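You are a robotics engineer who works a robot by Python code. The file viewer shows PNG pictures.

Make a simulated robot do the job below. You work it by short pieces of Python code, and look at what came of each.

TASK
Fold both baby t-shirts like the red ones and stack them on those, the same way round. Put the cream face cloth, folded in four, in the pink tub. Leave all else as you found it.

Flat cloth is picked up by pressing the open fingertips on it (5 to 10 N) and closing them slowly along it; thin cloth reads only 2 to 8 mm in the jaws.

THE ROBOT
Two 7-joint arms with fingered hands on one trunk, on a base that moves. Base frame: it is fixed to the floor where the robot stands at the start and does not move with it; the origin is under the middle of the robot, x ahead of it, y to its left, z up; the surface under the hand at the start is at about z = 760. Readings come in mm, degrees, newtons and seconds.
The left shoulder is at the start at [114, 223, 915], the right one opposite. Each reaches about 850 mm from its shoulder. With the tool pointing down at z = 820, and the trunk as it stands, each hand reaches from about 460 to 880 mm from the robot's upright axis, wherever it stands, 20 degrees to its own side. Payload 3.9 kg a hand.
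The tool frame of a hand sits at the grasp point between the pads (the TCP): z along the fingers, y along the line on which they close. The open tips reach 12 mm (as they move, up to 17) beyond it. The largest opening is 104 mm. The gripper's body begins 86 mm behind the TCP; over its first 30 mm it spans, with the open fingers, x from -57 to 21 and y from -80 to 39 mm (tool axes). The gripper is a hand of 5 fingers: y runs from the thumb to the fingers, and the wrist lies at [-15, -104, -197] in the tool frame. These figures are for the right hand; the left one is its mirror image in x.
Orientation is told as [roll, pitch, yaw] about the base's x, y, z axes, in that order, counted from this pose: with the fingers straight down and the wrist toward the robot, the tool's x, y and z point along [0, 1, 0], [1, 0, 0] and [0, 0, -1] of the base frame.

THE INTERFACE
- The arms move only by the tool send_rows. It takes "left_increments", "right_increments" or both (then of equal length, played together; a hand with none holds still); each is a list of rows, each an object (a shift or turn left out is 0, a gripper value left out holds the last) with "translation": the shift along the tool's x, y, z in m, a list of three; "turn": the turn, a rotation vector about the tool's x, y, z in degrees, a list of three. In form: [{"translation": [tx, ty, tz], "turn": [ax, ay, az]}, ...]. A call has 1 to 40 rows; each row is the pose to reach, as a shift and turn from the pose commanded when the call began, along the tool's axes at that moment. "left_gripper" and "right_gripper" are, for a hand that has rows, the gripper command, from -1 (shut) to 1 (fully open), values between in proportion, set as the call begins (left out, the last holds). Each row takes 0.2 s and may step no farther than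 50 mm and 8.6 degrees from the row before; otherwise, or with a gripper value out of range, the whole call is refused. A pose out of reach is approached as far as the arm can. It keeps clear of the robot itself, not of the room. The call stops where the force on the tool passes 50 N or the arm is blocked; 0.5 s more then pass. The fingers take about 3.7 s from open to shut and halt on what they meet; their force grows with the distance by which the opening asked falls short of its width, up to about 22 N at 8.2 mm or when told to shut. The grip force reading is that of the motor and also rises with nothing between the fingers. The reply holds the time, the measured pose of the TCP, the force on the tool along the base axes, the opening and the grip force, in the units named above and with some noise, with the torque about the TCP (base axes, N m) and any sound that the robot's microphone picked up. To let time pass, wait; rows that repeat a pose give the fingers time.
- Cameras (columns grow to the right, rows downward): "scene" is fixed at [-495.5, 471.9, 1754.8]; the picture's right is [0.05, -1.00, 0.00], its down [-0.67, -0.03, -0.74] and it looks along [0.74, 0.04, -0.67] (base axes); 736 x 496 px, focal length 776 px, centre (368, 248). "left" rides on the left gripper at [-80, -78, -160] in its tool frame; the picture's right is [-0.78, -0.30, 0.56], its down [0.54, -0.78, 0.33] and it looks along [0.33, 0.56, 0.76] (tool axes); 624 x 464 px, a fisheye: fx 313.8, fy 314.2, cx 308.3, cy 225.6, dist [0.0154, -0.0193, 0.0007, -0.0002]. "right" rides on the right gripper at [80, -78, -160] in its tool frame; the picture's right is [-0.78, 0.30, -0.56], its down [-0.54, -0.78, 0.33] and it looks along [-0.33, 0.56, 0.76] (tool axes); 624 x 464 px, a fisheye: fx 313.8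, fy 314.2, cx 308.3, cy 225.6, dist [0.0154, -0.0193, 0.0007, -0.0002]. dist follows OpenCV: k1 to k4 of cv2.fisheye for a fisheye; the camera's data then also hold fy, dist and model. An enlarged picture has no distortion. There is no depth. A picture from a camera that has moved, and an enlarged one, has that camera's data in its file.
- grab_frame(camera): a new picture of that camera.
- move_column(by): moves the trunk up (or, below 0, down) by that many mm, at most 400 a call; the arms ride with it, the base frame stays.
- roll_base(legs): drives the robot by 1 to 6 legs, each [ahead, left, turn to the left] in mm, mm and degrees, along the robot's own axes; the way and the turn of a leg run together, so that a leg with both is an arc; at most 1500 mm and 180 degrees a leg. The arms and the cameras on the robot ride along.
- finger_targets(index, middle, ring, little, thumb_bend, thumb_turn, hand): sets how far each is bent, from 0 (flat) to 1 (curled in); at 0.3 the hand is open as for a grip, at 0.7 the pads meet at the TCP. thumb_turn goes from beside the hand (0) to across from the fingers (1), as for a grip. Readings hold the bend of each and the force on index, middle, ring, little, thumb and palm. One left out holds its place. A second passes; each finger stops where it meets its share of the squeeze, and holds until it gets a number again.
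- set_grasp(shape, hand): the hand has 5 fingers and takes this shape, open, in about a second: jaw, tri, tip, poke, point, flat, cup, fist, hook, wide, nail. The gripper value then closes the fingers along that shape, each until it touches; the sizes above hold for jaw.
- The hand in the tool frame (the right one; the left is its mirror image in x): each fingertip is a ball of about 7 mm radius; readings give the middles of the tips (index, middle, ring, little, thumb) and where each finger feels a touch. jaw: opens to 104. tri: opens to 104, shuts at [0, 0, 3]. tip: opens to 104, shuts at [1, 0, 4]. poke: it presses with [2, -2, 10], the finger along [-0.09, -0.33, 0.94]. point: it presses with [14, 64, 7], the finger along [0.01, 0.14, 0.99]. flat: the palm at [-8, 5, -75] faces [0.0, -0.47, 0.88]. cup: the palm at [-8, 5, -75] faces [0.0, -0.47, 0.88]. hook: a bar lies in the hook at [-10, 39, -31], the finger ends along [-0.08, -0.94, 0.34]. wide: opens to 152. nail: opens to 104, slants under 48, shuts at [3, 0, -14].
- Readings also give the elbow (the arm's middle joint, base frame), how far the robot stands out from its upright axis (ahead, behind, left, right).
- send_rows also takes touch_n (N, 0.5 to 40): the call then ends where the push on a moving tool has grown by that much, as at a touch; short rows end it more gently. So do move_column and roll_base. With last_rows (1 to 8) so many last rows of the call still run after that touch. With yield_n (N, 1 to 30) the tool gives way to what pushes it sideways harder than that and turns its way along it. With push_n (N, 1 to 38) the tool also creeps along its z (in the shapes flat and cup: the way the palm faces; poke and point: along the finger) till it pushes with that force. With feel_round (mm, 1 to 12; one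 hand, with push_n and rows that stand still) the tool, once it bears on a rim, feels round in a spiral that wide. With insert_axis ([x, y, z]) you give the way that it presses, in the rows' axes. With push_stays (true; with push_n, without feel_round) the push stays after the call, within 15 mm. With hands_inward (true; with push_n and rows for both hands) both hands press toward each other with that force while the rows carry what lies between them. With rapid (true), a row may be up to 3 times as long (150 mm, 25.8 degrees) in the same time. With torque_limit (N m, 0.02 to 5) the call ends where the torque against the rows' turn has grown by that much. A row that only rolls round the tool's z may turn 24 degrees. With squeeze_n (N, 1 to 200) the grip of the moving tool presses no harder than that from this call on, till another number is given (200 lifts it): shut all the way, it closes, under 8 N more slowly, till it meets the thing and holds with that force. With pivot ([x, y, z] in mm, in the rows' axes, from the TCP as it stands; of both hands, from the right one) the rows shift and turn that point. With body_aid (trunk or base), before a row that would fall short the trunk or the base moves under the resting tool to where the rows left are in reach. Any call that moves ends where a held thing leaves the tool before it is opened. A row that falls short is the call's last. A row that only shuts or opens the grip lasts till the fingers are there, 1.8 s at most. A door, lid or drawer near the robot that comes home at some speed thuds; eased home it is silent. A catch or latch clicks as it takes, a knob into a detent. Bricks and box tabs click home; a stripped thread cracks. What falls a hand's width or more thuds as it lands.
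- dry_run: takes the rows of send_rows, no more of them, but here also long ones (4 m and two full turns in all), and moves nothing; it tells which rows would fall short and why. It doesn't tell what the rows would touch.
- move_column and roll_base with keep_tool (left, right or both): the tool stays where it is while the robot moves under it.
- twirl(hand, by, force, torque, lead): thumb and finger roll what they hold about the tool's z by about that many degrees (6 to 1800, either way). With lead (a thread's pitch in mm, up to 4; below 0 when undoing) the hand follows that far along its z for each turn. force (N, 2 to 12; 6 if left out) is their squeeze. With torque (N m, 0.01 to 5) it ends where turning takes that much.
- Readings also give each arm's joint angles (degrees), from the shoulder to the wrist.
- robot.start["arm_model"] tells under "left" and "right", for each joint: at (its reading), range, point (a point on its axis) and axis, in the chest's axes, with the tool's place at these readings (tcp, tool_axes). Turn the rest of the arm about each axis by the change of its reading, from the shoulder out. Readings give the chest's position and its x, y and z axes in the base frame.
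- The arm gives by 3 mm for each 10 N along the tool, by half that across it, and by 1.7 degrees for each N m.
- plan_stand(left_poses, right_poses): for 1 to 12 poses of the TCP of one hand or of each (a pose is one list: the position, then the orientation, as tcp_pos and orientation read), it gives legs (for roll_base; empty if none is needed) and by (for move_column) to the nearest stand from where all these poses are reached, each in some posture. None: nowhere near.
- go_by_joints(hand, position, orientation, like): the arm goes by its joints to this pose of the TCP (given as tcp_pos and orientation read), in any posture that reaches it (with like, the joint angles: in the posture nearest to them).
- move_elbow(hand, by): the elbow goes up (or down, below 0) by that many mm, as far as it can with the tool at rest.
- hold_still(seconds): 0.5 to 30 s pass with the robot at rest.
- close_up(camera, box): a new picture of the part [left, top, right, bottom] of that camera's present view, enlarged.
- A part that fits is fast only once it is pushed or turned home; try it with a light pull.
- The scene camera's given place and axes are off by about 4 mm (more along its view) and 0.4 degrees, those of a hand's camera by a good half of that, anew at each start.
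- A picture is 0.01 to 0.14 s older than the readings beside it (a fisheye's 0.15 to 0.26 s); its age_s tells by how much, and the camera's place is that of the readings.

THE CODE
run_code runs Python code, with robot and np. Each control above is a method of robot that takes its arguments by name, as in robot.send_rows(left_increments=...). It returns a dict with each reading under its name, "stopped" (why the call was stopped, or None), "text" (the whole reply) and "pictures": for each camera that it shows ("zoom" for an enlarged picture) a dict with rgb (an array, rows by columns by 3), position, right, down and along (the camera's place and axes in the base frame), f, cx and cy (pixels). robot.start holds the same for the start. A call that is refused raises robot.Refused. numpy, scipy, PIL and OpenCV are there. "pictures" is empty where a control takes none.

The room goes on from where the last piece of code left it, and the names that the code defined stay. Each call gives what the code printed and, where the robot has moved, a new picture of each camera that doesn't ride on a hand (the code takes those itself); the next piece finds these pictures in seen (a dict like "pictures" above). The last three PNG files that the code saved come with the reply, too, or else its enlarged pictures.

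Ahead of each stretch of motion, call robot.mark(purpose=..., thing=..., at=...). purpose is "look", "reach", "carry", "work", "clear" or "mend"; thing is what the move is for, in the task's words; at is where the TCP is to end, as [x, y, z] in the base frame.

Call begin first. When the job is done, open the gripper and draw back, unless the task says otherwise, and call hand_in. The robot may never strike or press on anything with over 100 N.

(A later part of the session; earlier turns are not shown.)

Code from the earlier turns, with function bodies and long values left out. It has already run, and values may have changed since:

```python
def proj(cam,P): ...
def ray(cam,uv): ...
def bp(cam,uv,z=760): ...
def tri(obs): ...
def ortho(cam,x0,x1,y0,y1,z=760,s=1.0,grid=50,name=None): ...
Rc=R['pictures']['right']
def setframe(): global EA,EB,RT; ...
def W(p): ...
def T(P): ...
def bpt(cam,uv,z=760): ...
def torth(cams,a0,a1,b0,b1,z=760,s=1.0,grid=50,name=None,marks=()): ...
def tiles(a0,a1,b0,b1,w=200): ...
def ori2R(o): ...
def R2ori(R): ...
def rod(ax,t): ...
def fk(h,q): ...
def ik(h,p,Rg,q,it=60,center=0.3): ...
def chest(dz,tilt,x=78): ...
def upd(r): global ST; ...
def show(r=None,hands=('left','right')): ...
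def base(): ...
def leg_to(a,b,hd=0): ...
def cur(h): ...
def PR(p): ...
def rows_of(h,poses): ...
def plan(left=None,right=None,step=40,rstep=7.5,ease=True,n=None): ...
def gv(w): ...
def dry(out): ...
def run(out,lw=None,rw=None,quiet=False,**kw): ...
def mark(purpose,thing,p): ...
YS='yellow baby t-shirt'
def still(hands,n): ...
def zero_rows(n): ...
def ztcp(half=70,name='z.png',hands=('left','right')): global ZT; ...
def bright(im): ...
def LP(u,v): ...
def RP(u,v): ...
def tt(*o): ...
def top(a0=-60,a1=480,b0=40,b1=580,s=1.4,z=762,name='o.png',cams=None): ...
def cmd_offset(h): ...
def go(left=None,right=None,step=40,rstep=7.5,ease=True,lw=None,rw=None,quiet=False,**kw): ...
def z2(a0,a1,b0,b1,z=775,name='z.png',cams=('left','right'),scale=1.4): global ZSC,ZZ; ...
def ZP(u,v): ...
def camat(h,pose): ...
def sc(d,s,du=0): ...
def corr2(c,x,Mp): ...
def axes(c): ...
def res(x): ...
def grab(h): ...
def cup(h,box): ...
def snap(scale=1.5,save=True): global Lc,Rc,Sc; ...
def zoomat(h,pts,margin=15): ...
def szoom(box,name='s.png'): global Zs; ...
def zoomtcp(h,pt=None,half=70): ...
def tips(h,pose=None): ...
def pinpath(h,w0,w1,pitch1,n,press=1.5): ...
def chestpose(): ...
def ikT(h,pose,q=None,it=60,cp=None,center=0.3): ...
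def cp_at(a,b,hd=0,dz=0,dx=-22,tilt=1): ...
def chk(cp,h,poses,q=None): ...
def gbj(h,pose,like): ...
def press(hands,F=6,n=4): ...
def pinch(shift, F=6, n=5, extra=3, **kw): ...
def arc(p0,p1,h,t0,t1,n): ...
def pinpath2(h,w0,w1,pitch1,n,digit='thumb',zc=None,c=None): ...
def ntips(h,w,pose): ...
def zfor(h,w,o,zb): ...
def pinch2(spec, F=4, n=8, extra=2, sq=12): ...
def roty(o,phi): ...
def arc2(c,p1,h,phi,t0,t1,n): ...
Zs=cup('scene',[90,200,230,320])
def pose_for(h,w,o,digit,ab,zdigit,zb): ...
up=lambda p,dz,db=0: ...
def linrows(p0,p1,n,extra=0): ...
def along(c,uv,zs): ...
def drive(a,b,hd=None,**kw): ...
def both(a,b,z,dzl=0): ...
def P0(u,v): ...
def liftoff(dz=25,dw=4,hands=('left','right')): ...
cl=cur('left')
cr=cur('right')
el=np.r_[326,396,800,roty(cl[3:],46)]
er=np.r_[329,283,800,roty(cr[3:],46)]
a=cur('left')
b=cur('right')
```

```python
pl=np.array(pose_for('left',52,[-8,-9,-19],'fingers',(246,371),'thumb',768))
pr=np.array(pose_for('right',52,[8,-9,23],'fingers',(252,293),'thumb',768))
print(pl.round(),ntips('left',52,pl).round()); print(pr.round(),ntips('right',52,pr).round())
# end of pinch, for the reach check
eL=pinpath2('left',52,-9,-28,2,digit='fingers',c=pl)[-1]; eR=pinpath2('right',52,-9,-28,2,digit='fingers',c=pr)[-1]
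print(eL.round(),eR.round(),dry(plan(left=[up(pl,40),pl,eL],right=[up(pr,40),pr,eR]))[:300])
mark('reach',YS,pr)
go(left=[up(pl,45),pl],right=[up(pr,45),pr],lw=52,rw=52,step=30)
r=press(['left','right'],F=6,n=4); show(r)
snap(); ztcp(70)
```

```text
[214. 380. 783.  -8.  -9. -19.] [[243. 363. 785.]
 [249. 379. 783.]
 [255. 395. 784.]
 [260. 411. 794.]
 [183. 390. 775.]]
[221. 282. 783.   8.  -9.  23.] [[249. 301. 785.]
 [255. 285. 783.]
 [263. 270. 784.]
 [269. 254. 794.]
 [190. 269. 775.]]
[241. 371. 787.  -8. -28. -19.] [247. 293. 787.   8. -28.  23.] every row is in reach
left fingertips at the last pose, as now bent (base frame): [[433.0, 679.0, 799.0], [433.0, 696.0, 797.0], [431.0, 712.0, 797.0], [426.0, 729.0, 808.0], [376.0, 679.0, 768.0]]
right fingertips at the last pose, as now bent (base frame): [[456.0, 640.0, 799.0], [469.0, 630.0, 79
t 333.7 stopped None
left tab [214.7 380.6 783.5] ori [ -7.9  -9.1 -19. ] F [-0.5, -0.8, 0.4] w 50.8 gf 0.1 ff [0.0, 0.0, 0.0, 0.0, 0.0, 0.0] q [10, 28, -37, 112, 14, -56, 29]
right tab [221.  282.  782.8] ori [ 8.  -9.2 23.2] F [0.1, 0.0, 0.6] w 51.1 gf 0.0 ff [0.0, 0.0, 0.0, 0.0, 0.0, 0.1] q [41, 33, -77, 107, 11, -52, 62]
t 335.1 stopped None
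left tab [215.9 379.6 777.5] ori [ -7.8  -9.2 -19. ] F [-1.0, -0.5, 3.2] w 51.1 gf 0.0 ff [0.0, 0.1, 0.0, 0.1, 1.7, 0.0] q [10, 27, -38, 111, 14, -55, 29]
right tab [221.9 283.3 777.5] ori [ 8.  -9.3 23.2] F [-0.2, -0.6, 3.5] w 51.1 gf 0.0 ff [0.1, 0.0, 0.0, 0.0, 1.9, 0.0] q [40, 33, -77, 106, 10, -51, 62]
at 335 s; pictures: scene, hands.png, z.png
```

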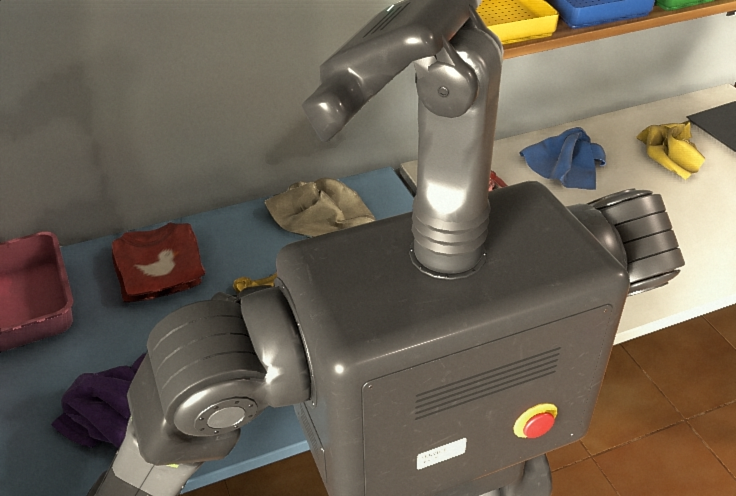

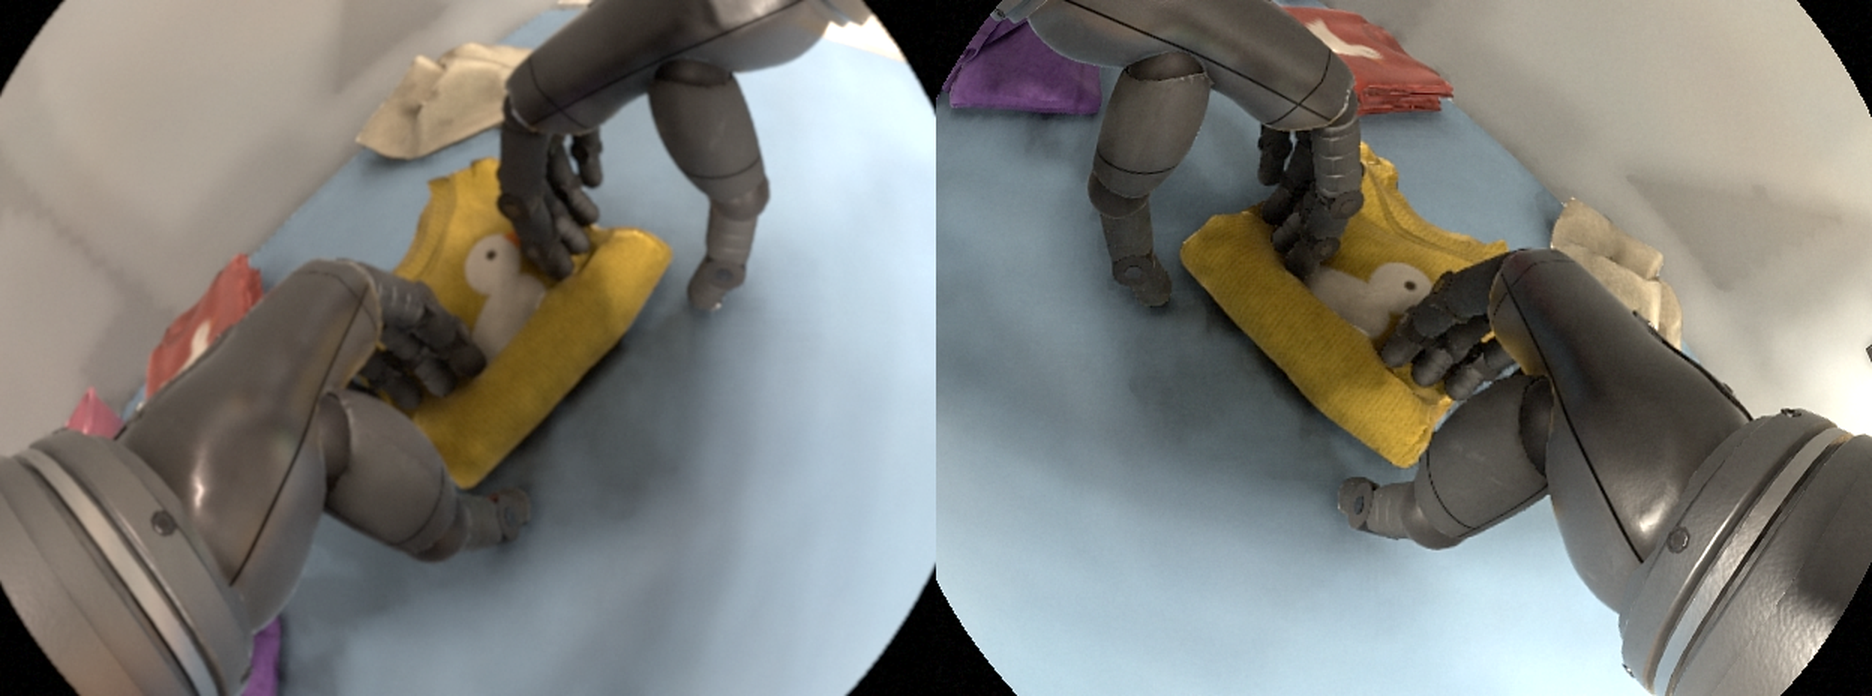

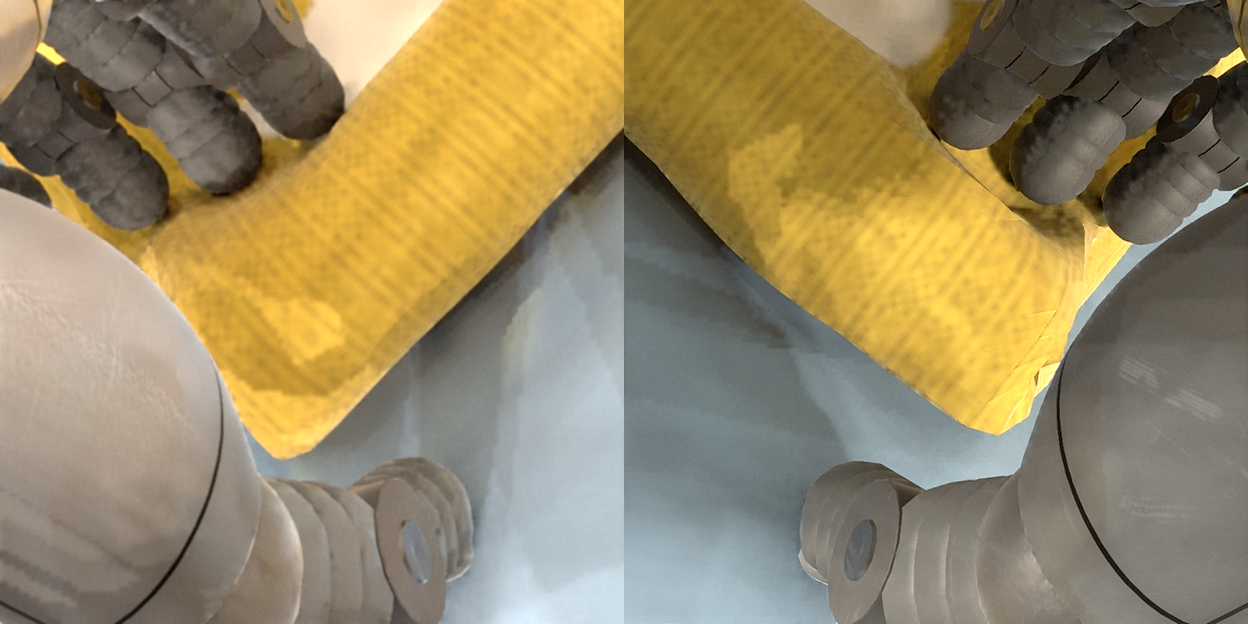

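```python
r=pinch2({'left':('fingers',-26),'right':('fingers',-26)},F=4,n=9,extra=2,sq=16)
snap(); ztcp(70)
```

```text
t 338.0 stopped None
left tab [241.8 369.5 781.2] ori [ -7.9 -26.  -19.3] F [-1.6, -0.7, 2.5] w 0.0 gf 15.5 ff [0.1, 0.0, 0.1, 0.0, 0.0, 0.0] q [4, 25, -34, 107, 2, -33, 30]
right tab [247.2 294.5 781.8] ori [  8.  -25.7  23.4] F [0.0, -0.5, 3.0] w 0.0 gf 15.6 ff [0.0, 0.0, 0.1, 0.0, 0.1, 0.0] q [30, 31, -70, 102, -15, -38, 70]
at 338 s; pictures: scene, hands.png, z.png
```

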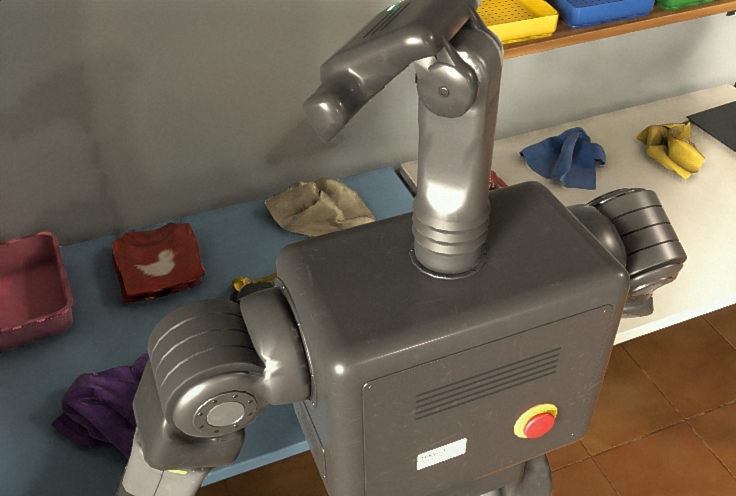

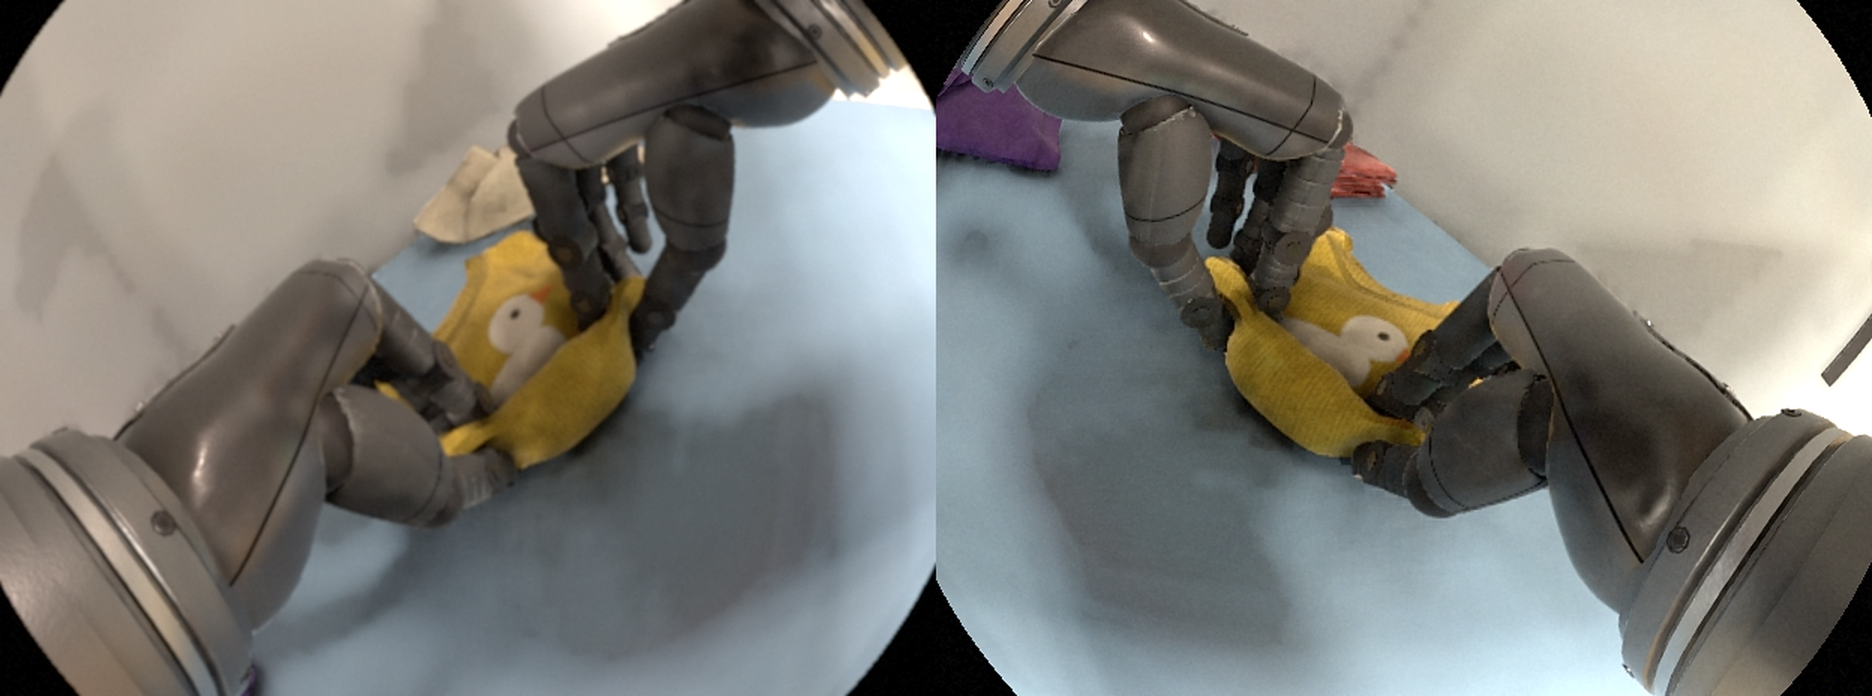

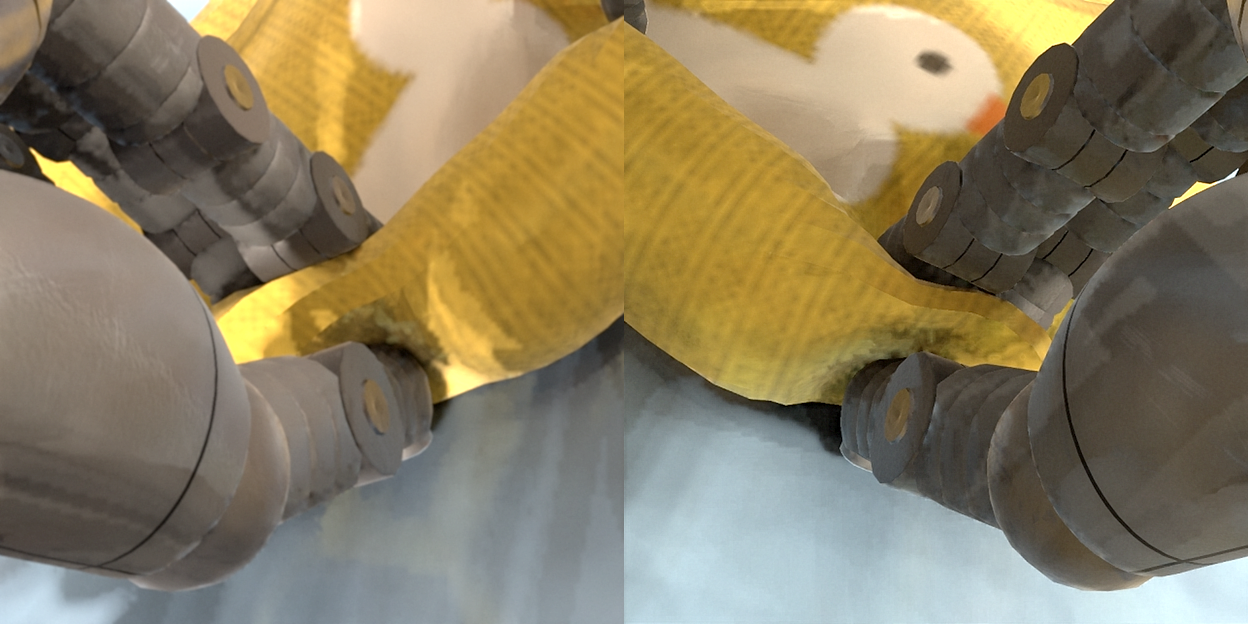

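```python
cl=cur('left'); cr=cur('right')
mark('carry',YS,[400,488,820])
def mv(c,da,db,z,phi): return np.r_[c[0]+da,c[1]+db,z,roty(c[3:],phi)].tolist()
go(left=[mv(cl,12,3,840,-6),mv(cl,45,10,905,-12),mv(cl,70,40,950,-14)],right=[mv(cr,10,1,840,-6),mv(cr,41,8,905,-12),mv(cr,65,37,950,-14)],step=30)
snap(); szoom([170,180,330,320])
```

```text
t 340.2 stopped None
left tab [313.2 411.1 948.5] ori [ -2.  -39.1 -22.1] F [-1.2, 0.1, 0.3] w 0.0 gf 16.0 ff [0.0, 0.1, 0.1, 0.0, 0.0, 0.1] q [17, 32, -29, 118, 11, -40, 27]
right tab [313.1 331.  949. ] ori [  0.6 -38.5  27. ] F [0.0, -0.3, -0.1] w 0.0 gf 15.6 ff [0.0, 0.0, 0.0, 0.1, 0.1, 0.0] q [44, 27, -67, 110, -9, -50, 62]
at 342 s; pictures: scene, hands.png, s.png
```

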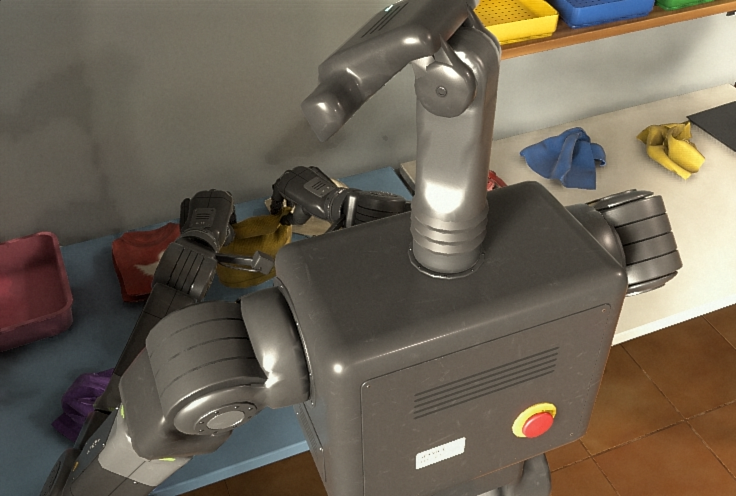

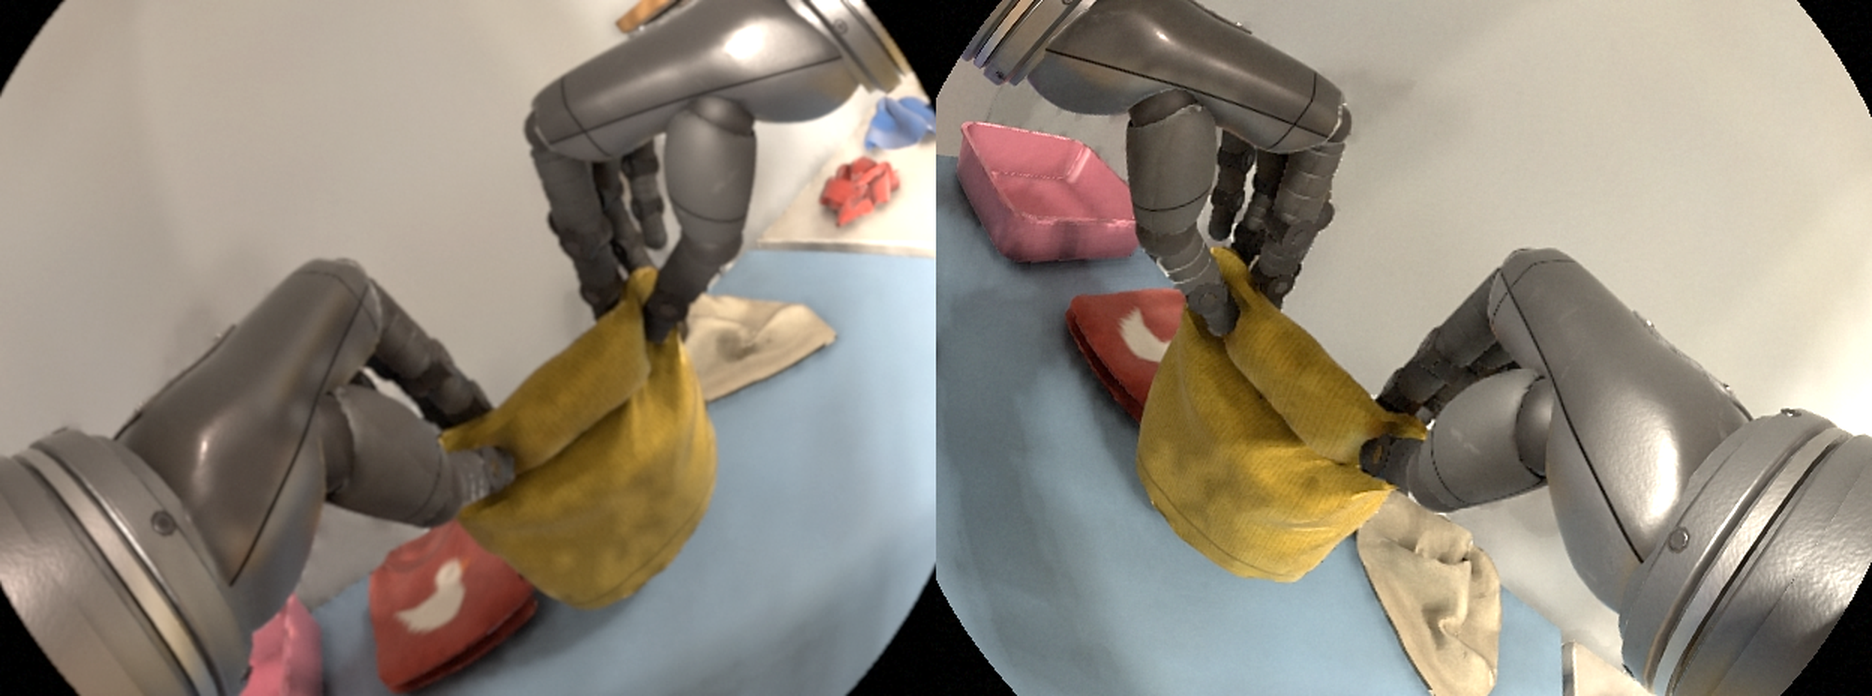

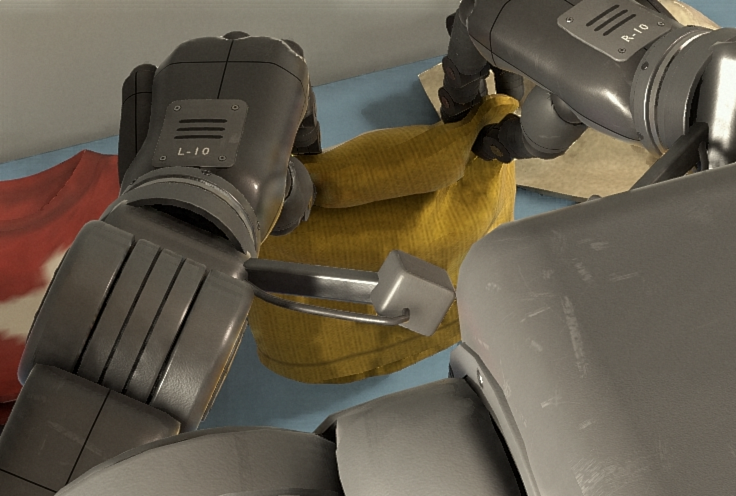

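```python
tt(LP(575,606),RP(1141,480),(Zs,(264,374)))
tt(LP(712,490),RP(1298,580))
for uv in [(640,594),(680,550)]:
    c,u=LP(*uv); pts=np.array([bpt(c,u,z) for z in (790,810,830)]); print(pts.round().tolist(),(proj(Rc,W(pts))*1.5+[936,0]).round().tolist())
```

```text
[362. 436. 770.] [ 5.9 10.3  5.4]
[389. 306. 758.] [10.7 10.7]
[[323.0, 401.0, 790.0], [307.0, 401.0, 810.0], [291.0, 401.0, 830.0]] [[1150.0, 509.0], [1143.0, 501.0], [1135.0, 491.0]]
[[328.0, 365.0, 790.0], [312.0, 368.0, 810.0], [296.0, 372.0, 830.0]] [[1195.0, 548.0], [1187.0, 539.0], [1178.0, 529.0]]
at 342 s; pictures: none, as the robot has not moved
```

```python
cl=cur('left'); cr=cur('right')
L=[[360,460,970],[410,505,972,cl[3],cl[4],cl[5]-3]]; R=[[362,380,970],[414,425,972,cr[3],cr[4],cr[5]-3]]
go(left=L,right=R,step=35)
drive(-92,328,3)
snap(); szoom([90,150,260,320])
```

```text
t 344.0 stopped None
left tab [409.5 503.9 971.8] ori [ -2.3 -38.9 -24.8] F [-1.3, 0.4, 0.4] w 0.0 gf 15.9 ff [0.1, 0.0, 0.0, 0.0, 0.0, 0.1] q [38, 47, -40, 96, 45, -23, 14]
right tab [413.3 425.8 971.9] ori [  0.9 -38.4  24.3] F [0.3, -0.2, 0.0] w 0.0 gf 15.4 ff [0.0, 0.0, 0.1, 0.0, 0.0, 0.0] q [56, 6, -67, 80, -7, -45, 61]
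t 346.0 stopped None
left tab [507.5 564.4 971.9] ori [ -2.3 -38.9 -22.3] F [-1.2, 0.2, 0.5] w 0.0 gf 16.0 ff [0.0, 0.0, 0.1, 0.0, 0.0, 0.1] q [38, 47, -41, 96, 46, -22, 13]
right tab [515.  486.4 972.3] ori [  0.8 -38.7  26.9] F [0.2, -0.2, -0.3] w 0.0 gf 16.3 ff [0.0, 0.0, 0.0, 0.0, 0.0, 0.1] q [56, 6, -67, 80, -8, -46, 61]
base [-93.6 324.6   3.1]
at 348 s; pictures: scene, hands.png, s.png
```

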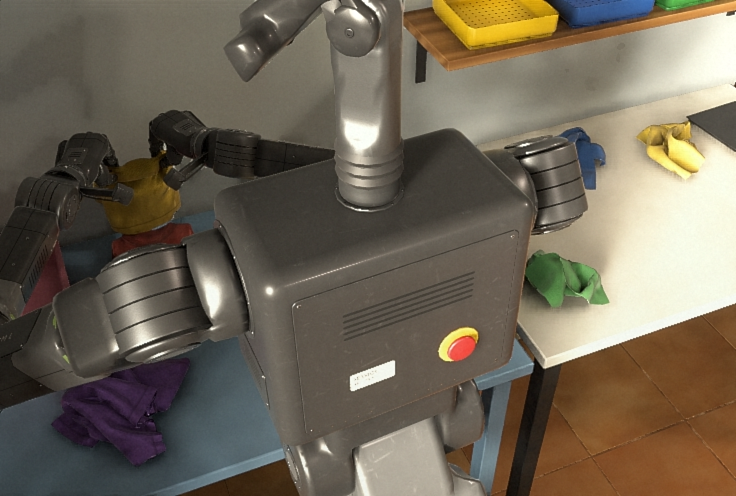

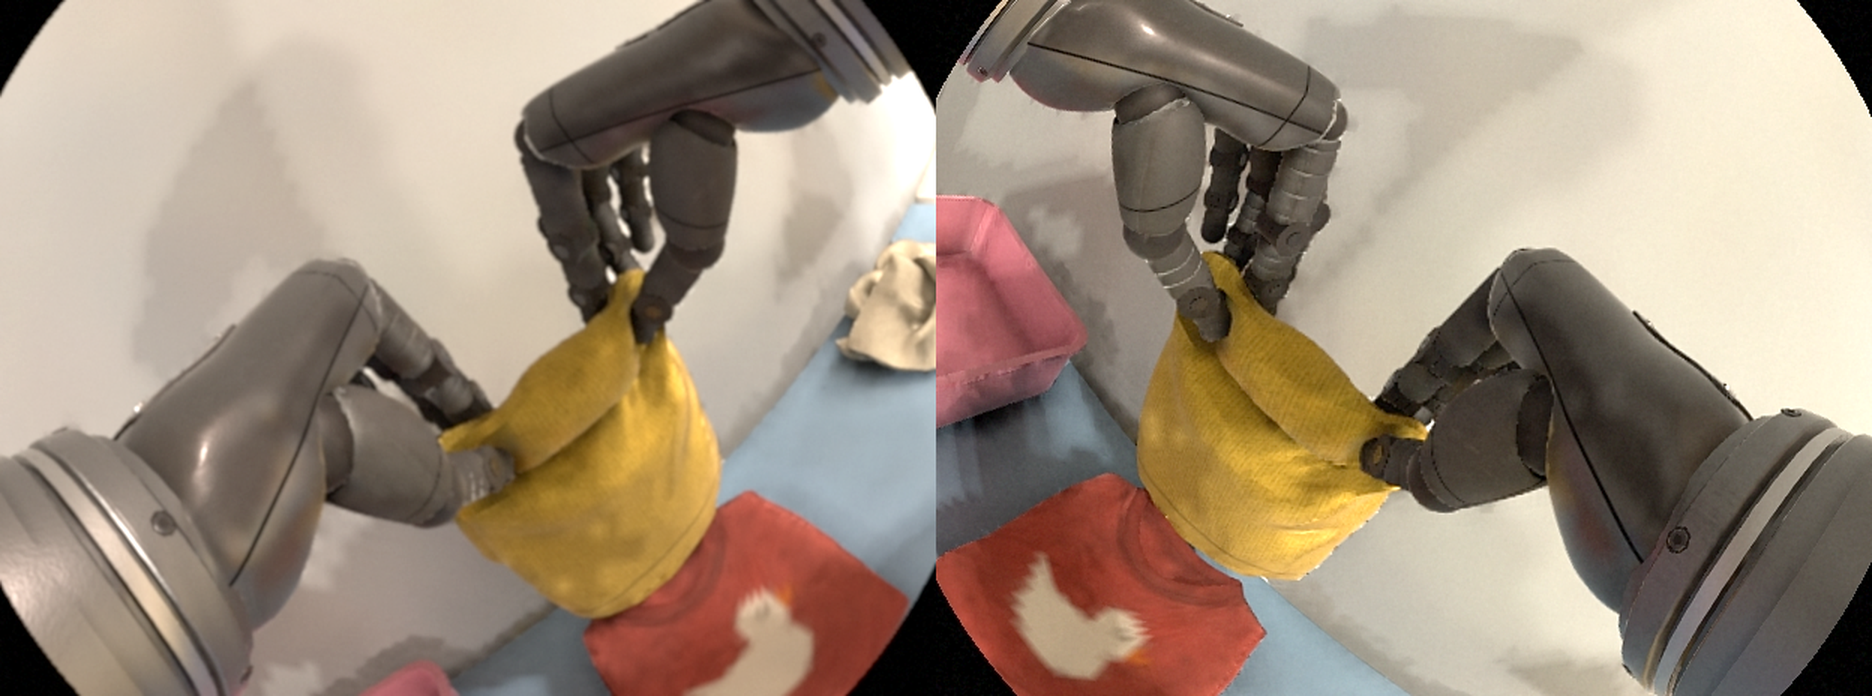

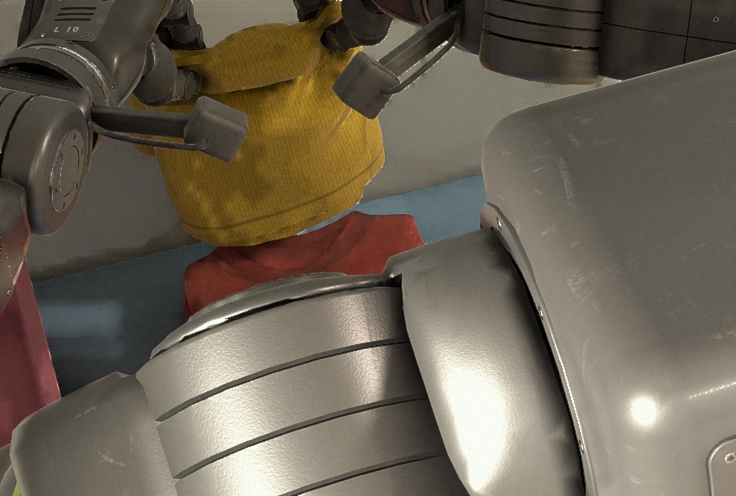

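```python
top(a0=340,a1=600,b0=400,b1=660,s=3,z=797)
```

```text
at 348 s; pictures: o.png
```

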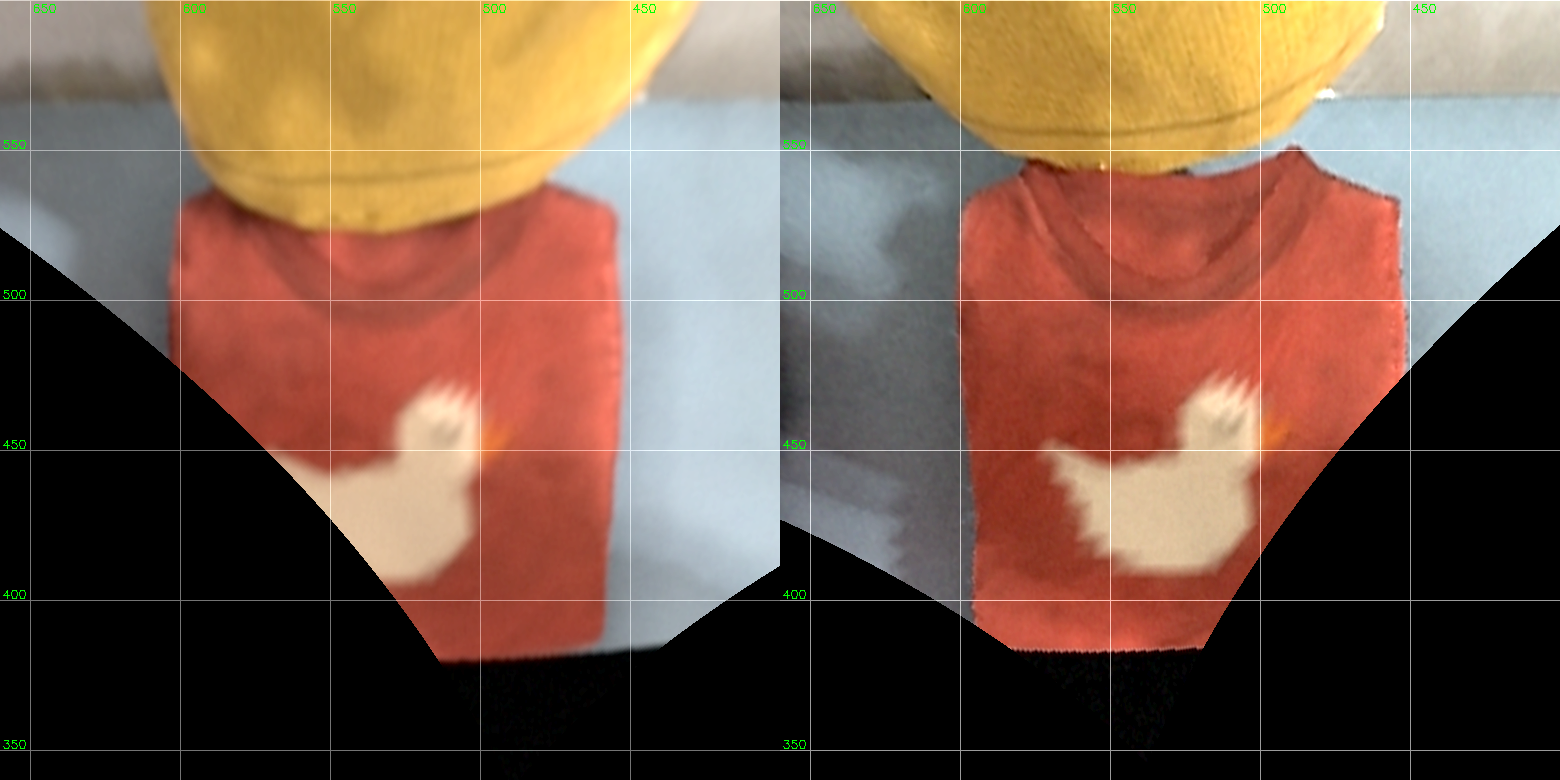

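```python
ol=[-3,-38,-25]; orr=[1,-38,24]
pts=[(542,955),(535,935),(490,885),(450,845)]
go(left=[[a,568,z]+ol for a,z in pts],right=[[a,488,z]+orr for a,z in pts],step=25)
snap(); szoom([90,170,260,330])
```

```text
t 349.8 stopped None
left tab [450.1 568.  844.7] ori [ -3.1 -38.2 -24.8] F [-1.3, 0.1, 0.6] w 0.0 gf 16.3 ff [0.0, 0.0, 0.0, 0.0, 0.0, 0.1] q [26, 49, -46, 91, 58, -3, -3]
right tab [450.4 488.3 844.8] ori [  1.2 -38.2  24. ] F [0.3, -0.3, 0.1] w 0.0 gf 15.8 ff [0.0, 0.0, 0.0, 0.0, 0.0, 0.0] q [38, 4, -68, 78, -33, -43, 74]
at 350 s; pictures: scene, hands.png, s.png
```

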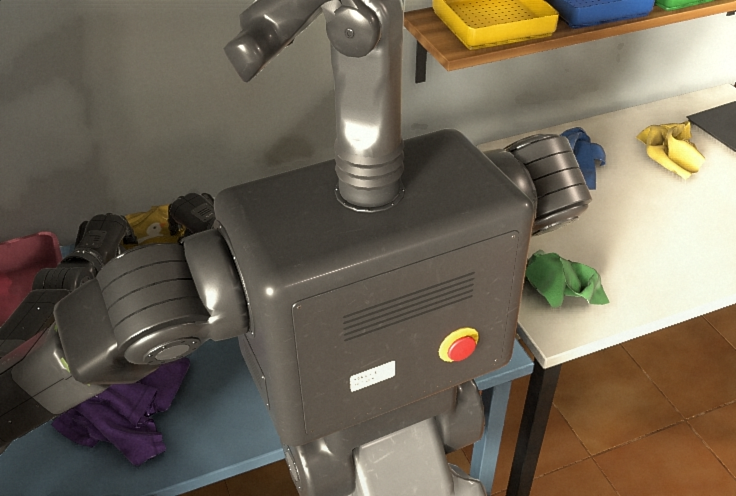

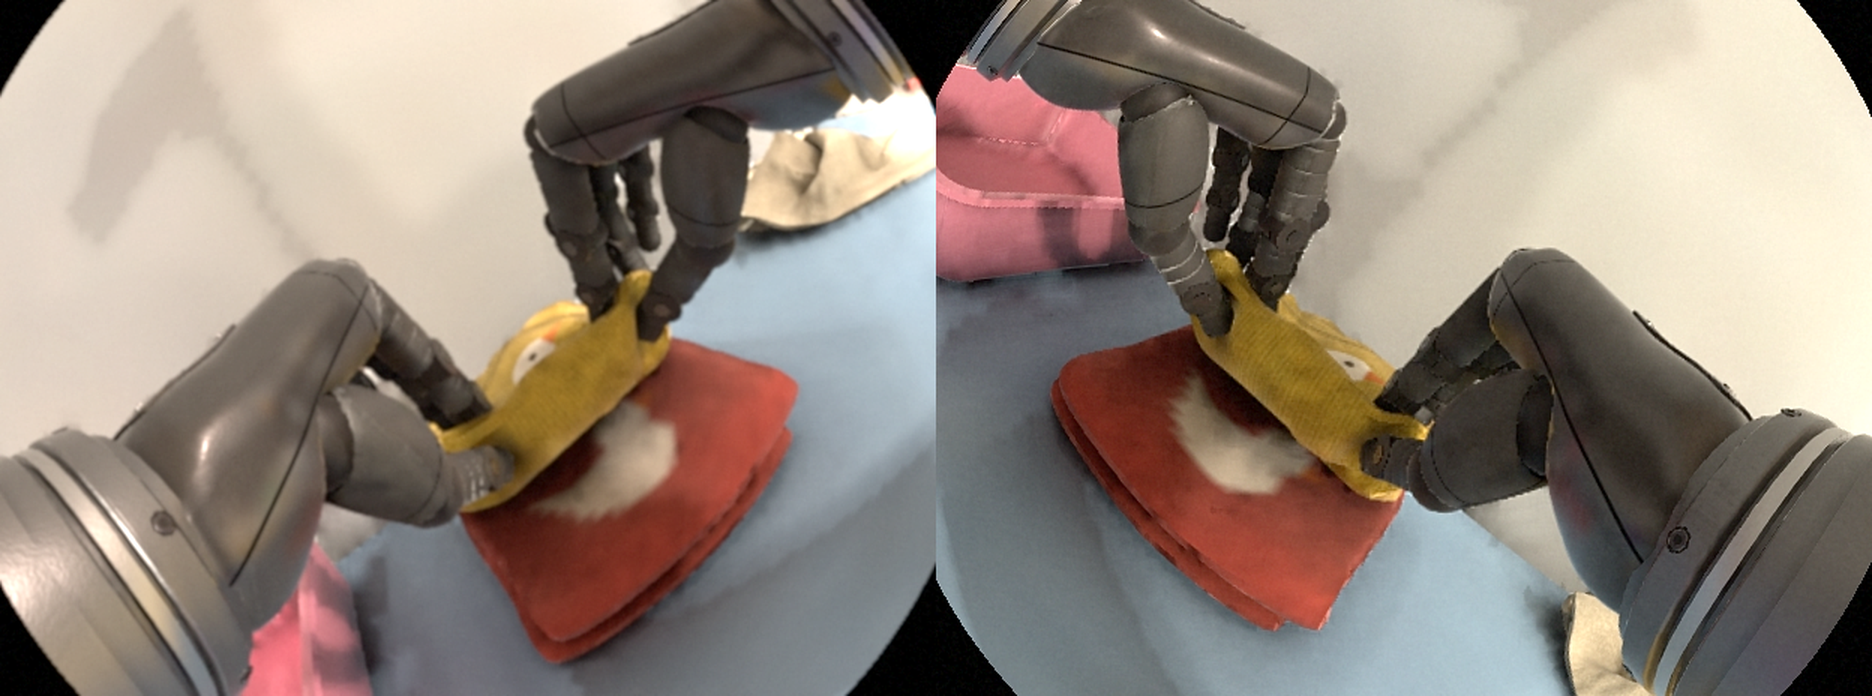

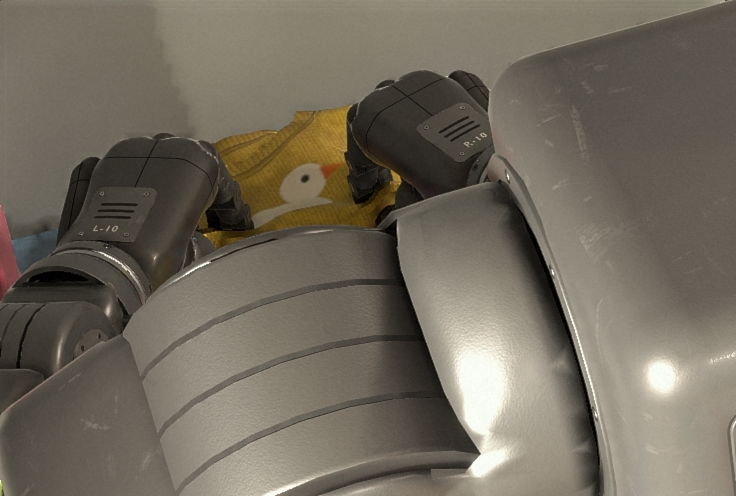

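```python
tt(LP(533,356),RP(1348,364),(Zs,(306,179)))
print(along(Zs,(297,111),[810,825,840,855]))
```

```text
[492. 520. 836.] [0.4 1.2 1.2]
[[594.0, 511.0, 810.0], [574.0, 512.0, 825.0], [554.0, 513.0, 840.0], [534.0, 513.0, 855.0]]
at 350 s; pictures: none, as the robot has not moved
```

```python
go(left=[[425,566,828]+ol,[413,566,817]+ol],right=[[425,486,828]+orr,[413,486,817]+orr],step=15,quiet=True)
def unpinch(h,w1,p1,n,dzf=0):
    # fingers stay (rising by dzf), thumb draws back
    c=cur(h); P=pinpath2(h,-9,w1,p1,n,digit='fingers',c=c); P[:,2]+=np.linspace(0,dzf,n+1)[1:]
    return P
PL=unpinch('left',52,-15,7,6); PR_=unpinch('right',52,-15,7,6)
print(PL[-1].round(),ntips('left',52,PL[-1]).round()); print([ntips('left',w,p)[4].round().tolist() for w,p in zip(np.linspace(-9,52,8)[1:],PL)])
snap(); tt(LP(533,356),RP(1348,364))
```

```text
[387. 578. 820.  -3. -15. -25.] [[414. 559. 825.]
 [422. 574. 824.]
 [429. 589. 827.]
 [434. 604. 838.]
 [359. 592. 808.]]
[[406.0, 569.0, 812.0], [399.0, 573.0, 809.0], [391.0, 576.0, 807.0], [383.0, 580.0, 805.0], [375.0, 584.0, 805.0], [367.0, 588.0, 806.0], [359.0, 592.0, 808.0]]
[455. 518. 811.] [0.7 0.7]
at 352 s; pictures: scene, hands.png
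```

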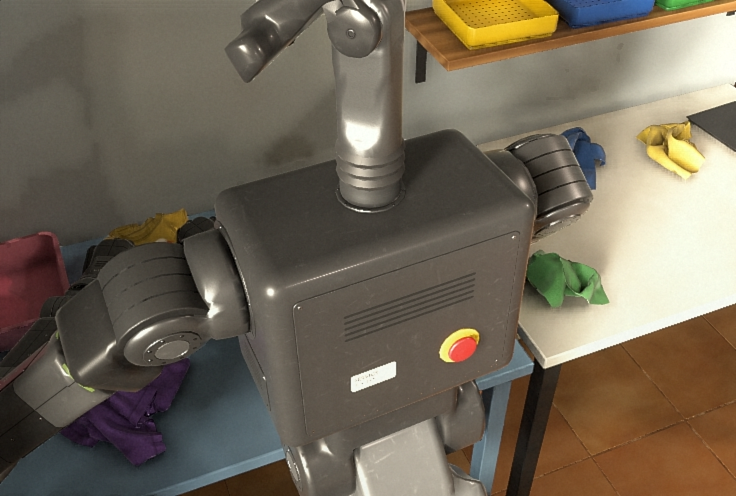

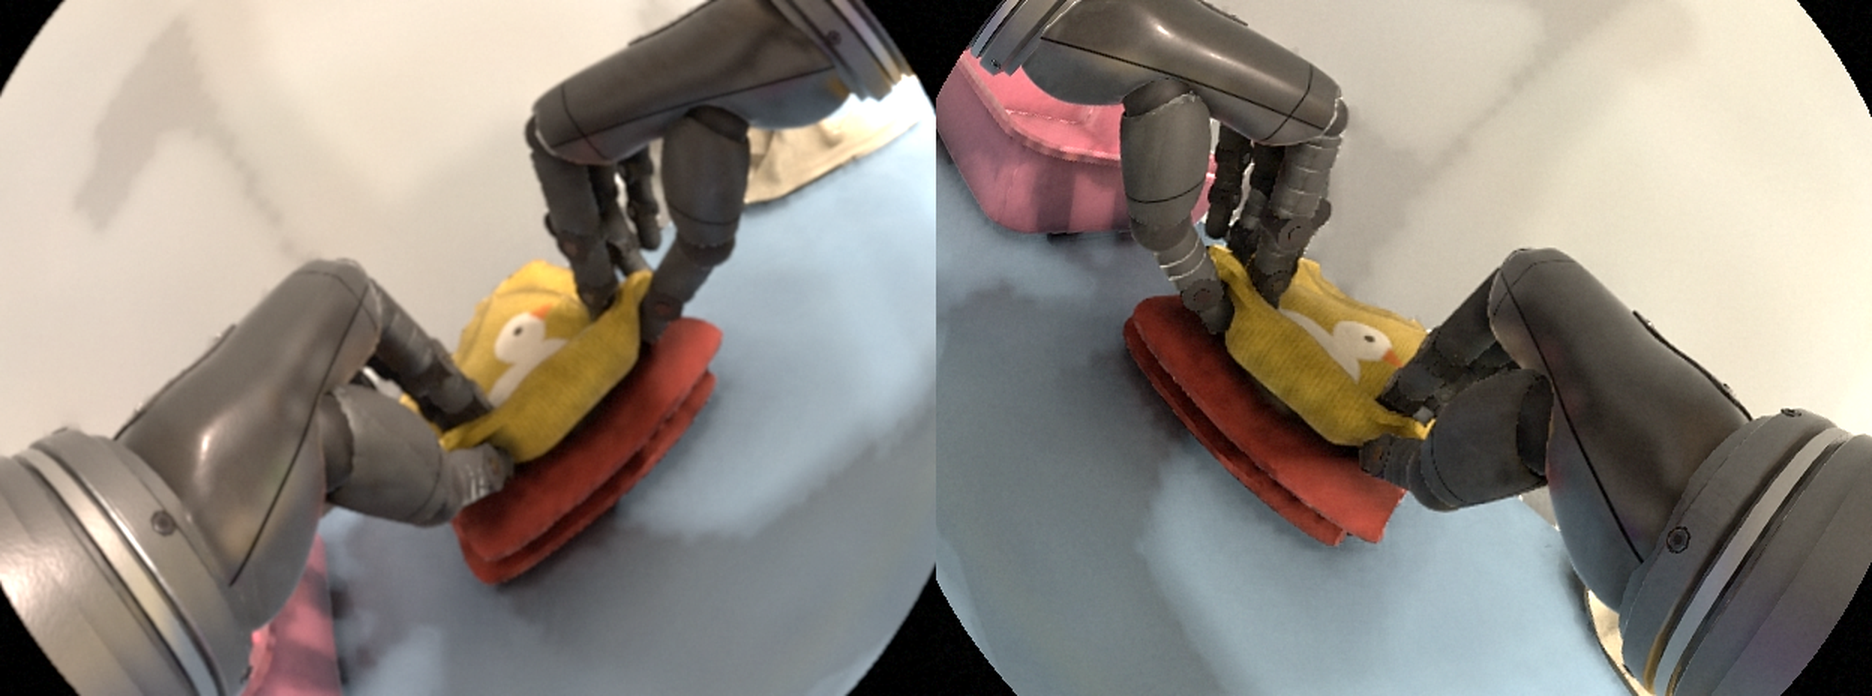

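```python
tt(LP(518,331),RP(1369,339))
PL=unpinch('left',50,-15,7,9); PR_=unpinch('right',50,-15,7,9)
mark('clear',YS,up(PR_[-1],70))
run({'left':np.vstack([PL,PL[-1]+np.r_[-3,0,18,0,0,0]]),'right':np.vstack([PR_,PR_[-1]+np.r_[-3,0,18,0,0,0]])},lw=50,rw=50)
go(left=[[440,610,915,-6,0,-25]],right=[[440,440,915,6,0,25]],lw=56,rw=56)
snap(); top(a0=340,a1=600,b0=400,b1=660,s=3,z=820)
```

```text
[452. 518. 828.] [0. 0.]
t 354.0 stopped None
left tab [384.8 577.5 838.7] ori [ -2.8 -14.8 -25.3] F [-0.7, -0.3, 0.2] w 51.5 gf 0.1 ff [0.0, 0.0, 0.0, 0.0, 0.0, 0.0] q [20, 50, -33, 105, 50, -40, 6]
right tab [384.7 474.3 838.6] ori [  1.1 -14.8  24.2] F [0.2, -0.2, -0.2] w 50.4 gf 0.0 ff [0.0, 0.0, 0.0, 0.1, 0.1, 0.1] q [42, 4, -68, 90, 0, -66, 54]
t 355.1 stopped None
left tab [441.  610.2 914.3] ori [ -6.1   0.5 -24.9] F [-0.2, -0.7, 0.1] w 55.4 gf 0.1 ff [0.0, 0.0, 0.0, 0.0, 0.0, 0.0] q [46, 45, -38, 89, 65, -68, -1]
right tab [440.3 440.4 914.8] ori [ 5.5  0.2 24.9] F [0.1, -0.1, 0.0] w 55.1 gf 0.1 ff [0.1, 0.1, 0.0, 0.0, 0.0, 0.0] q [56, 4, -58, 81, 30, -76, 39]
at 355 s; pictures: scene, hands.png, o.png
```

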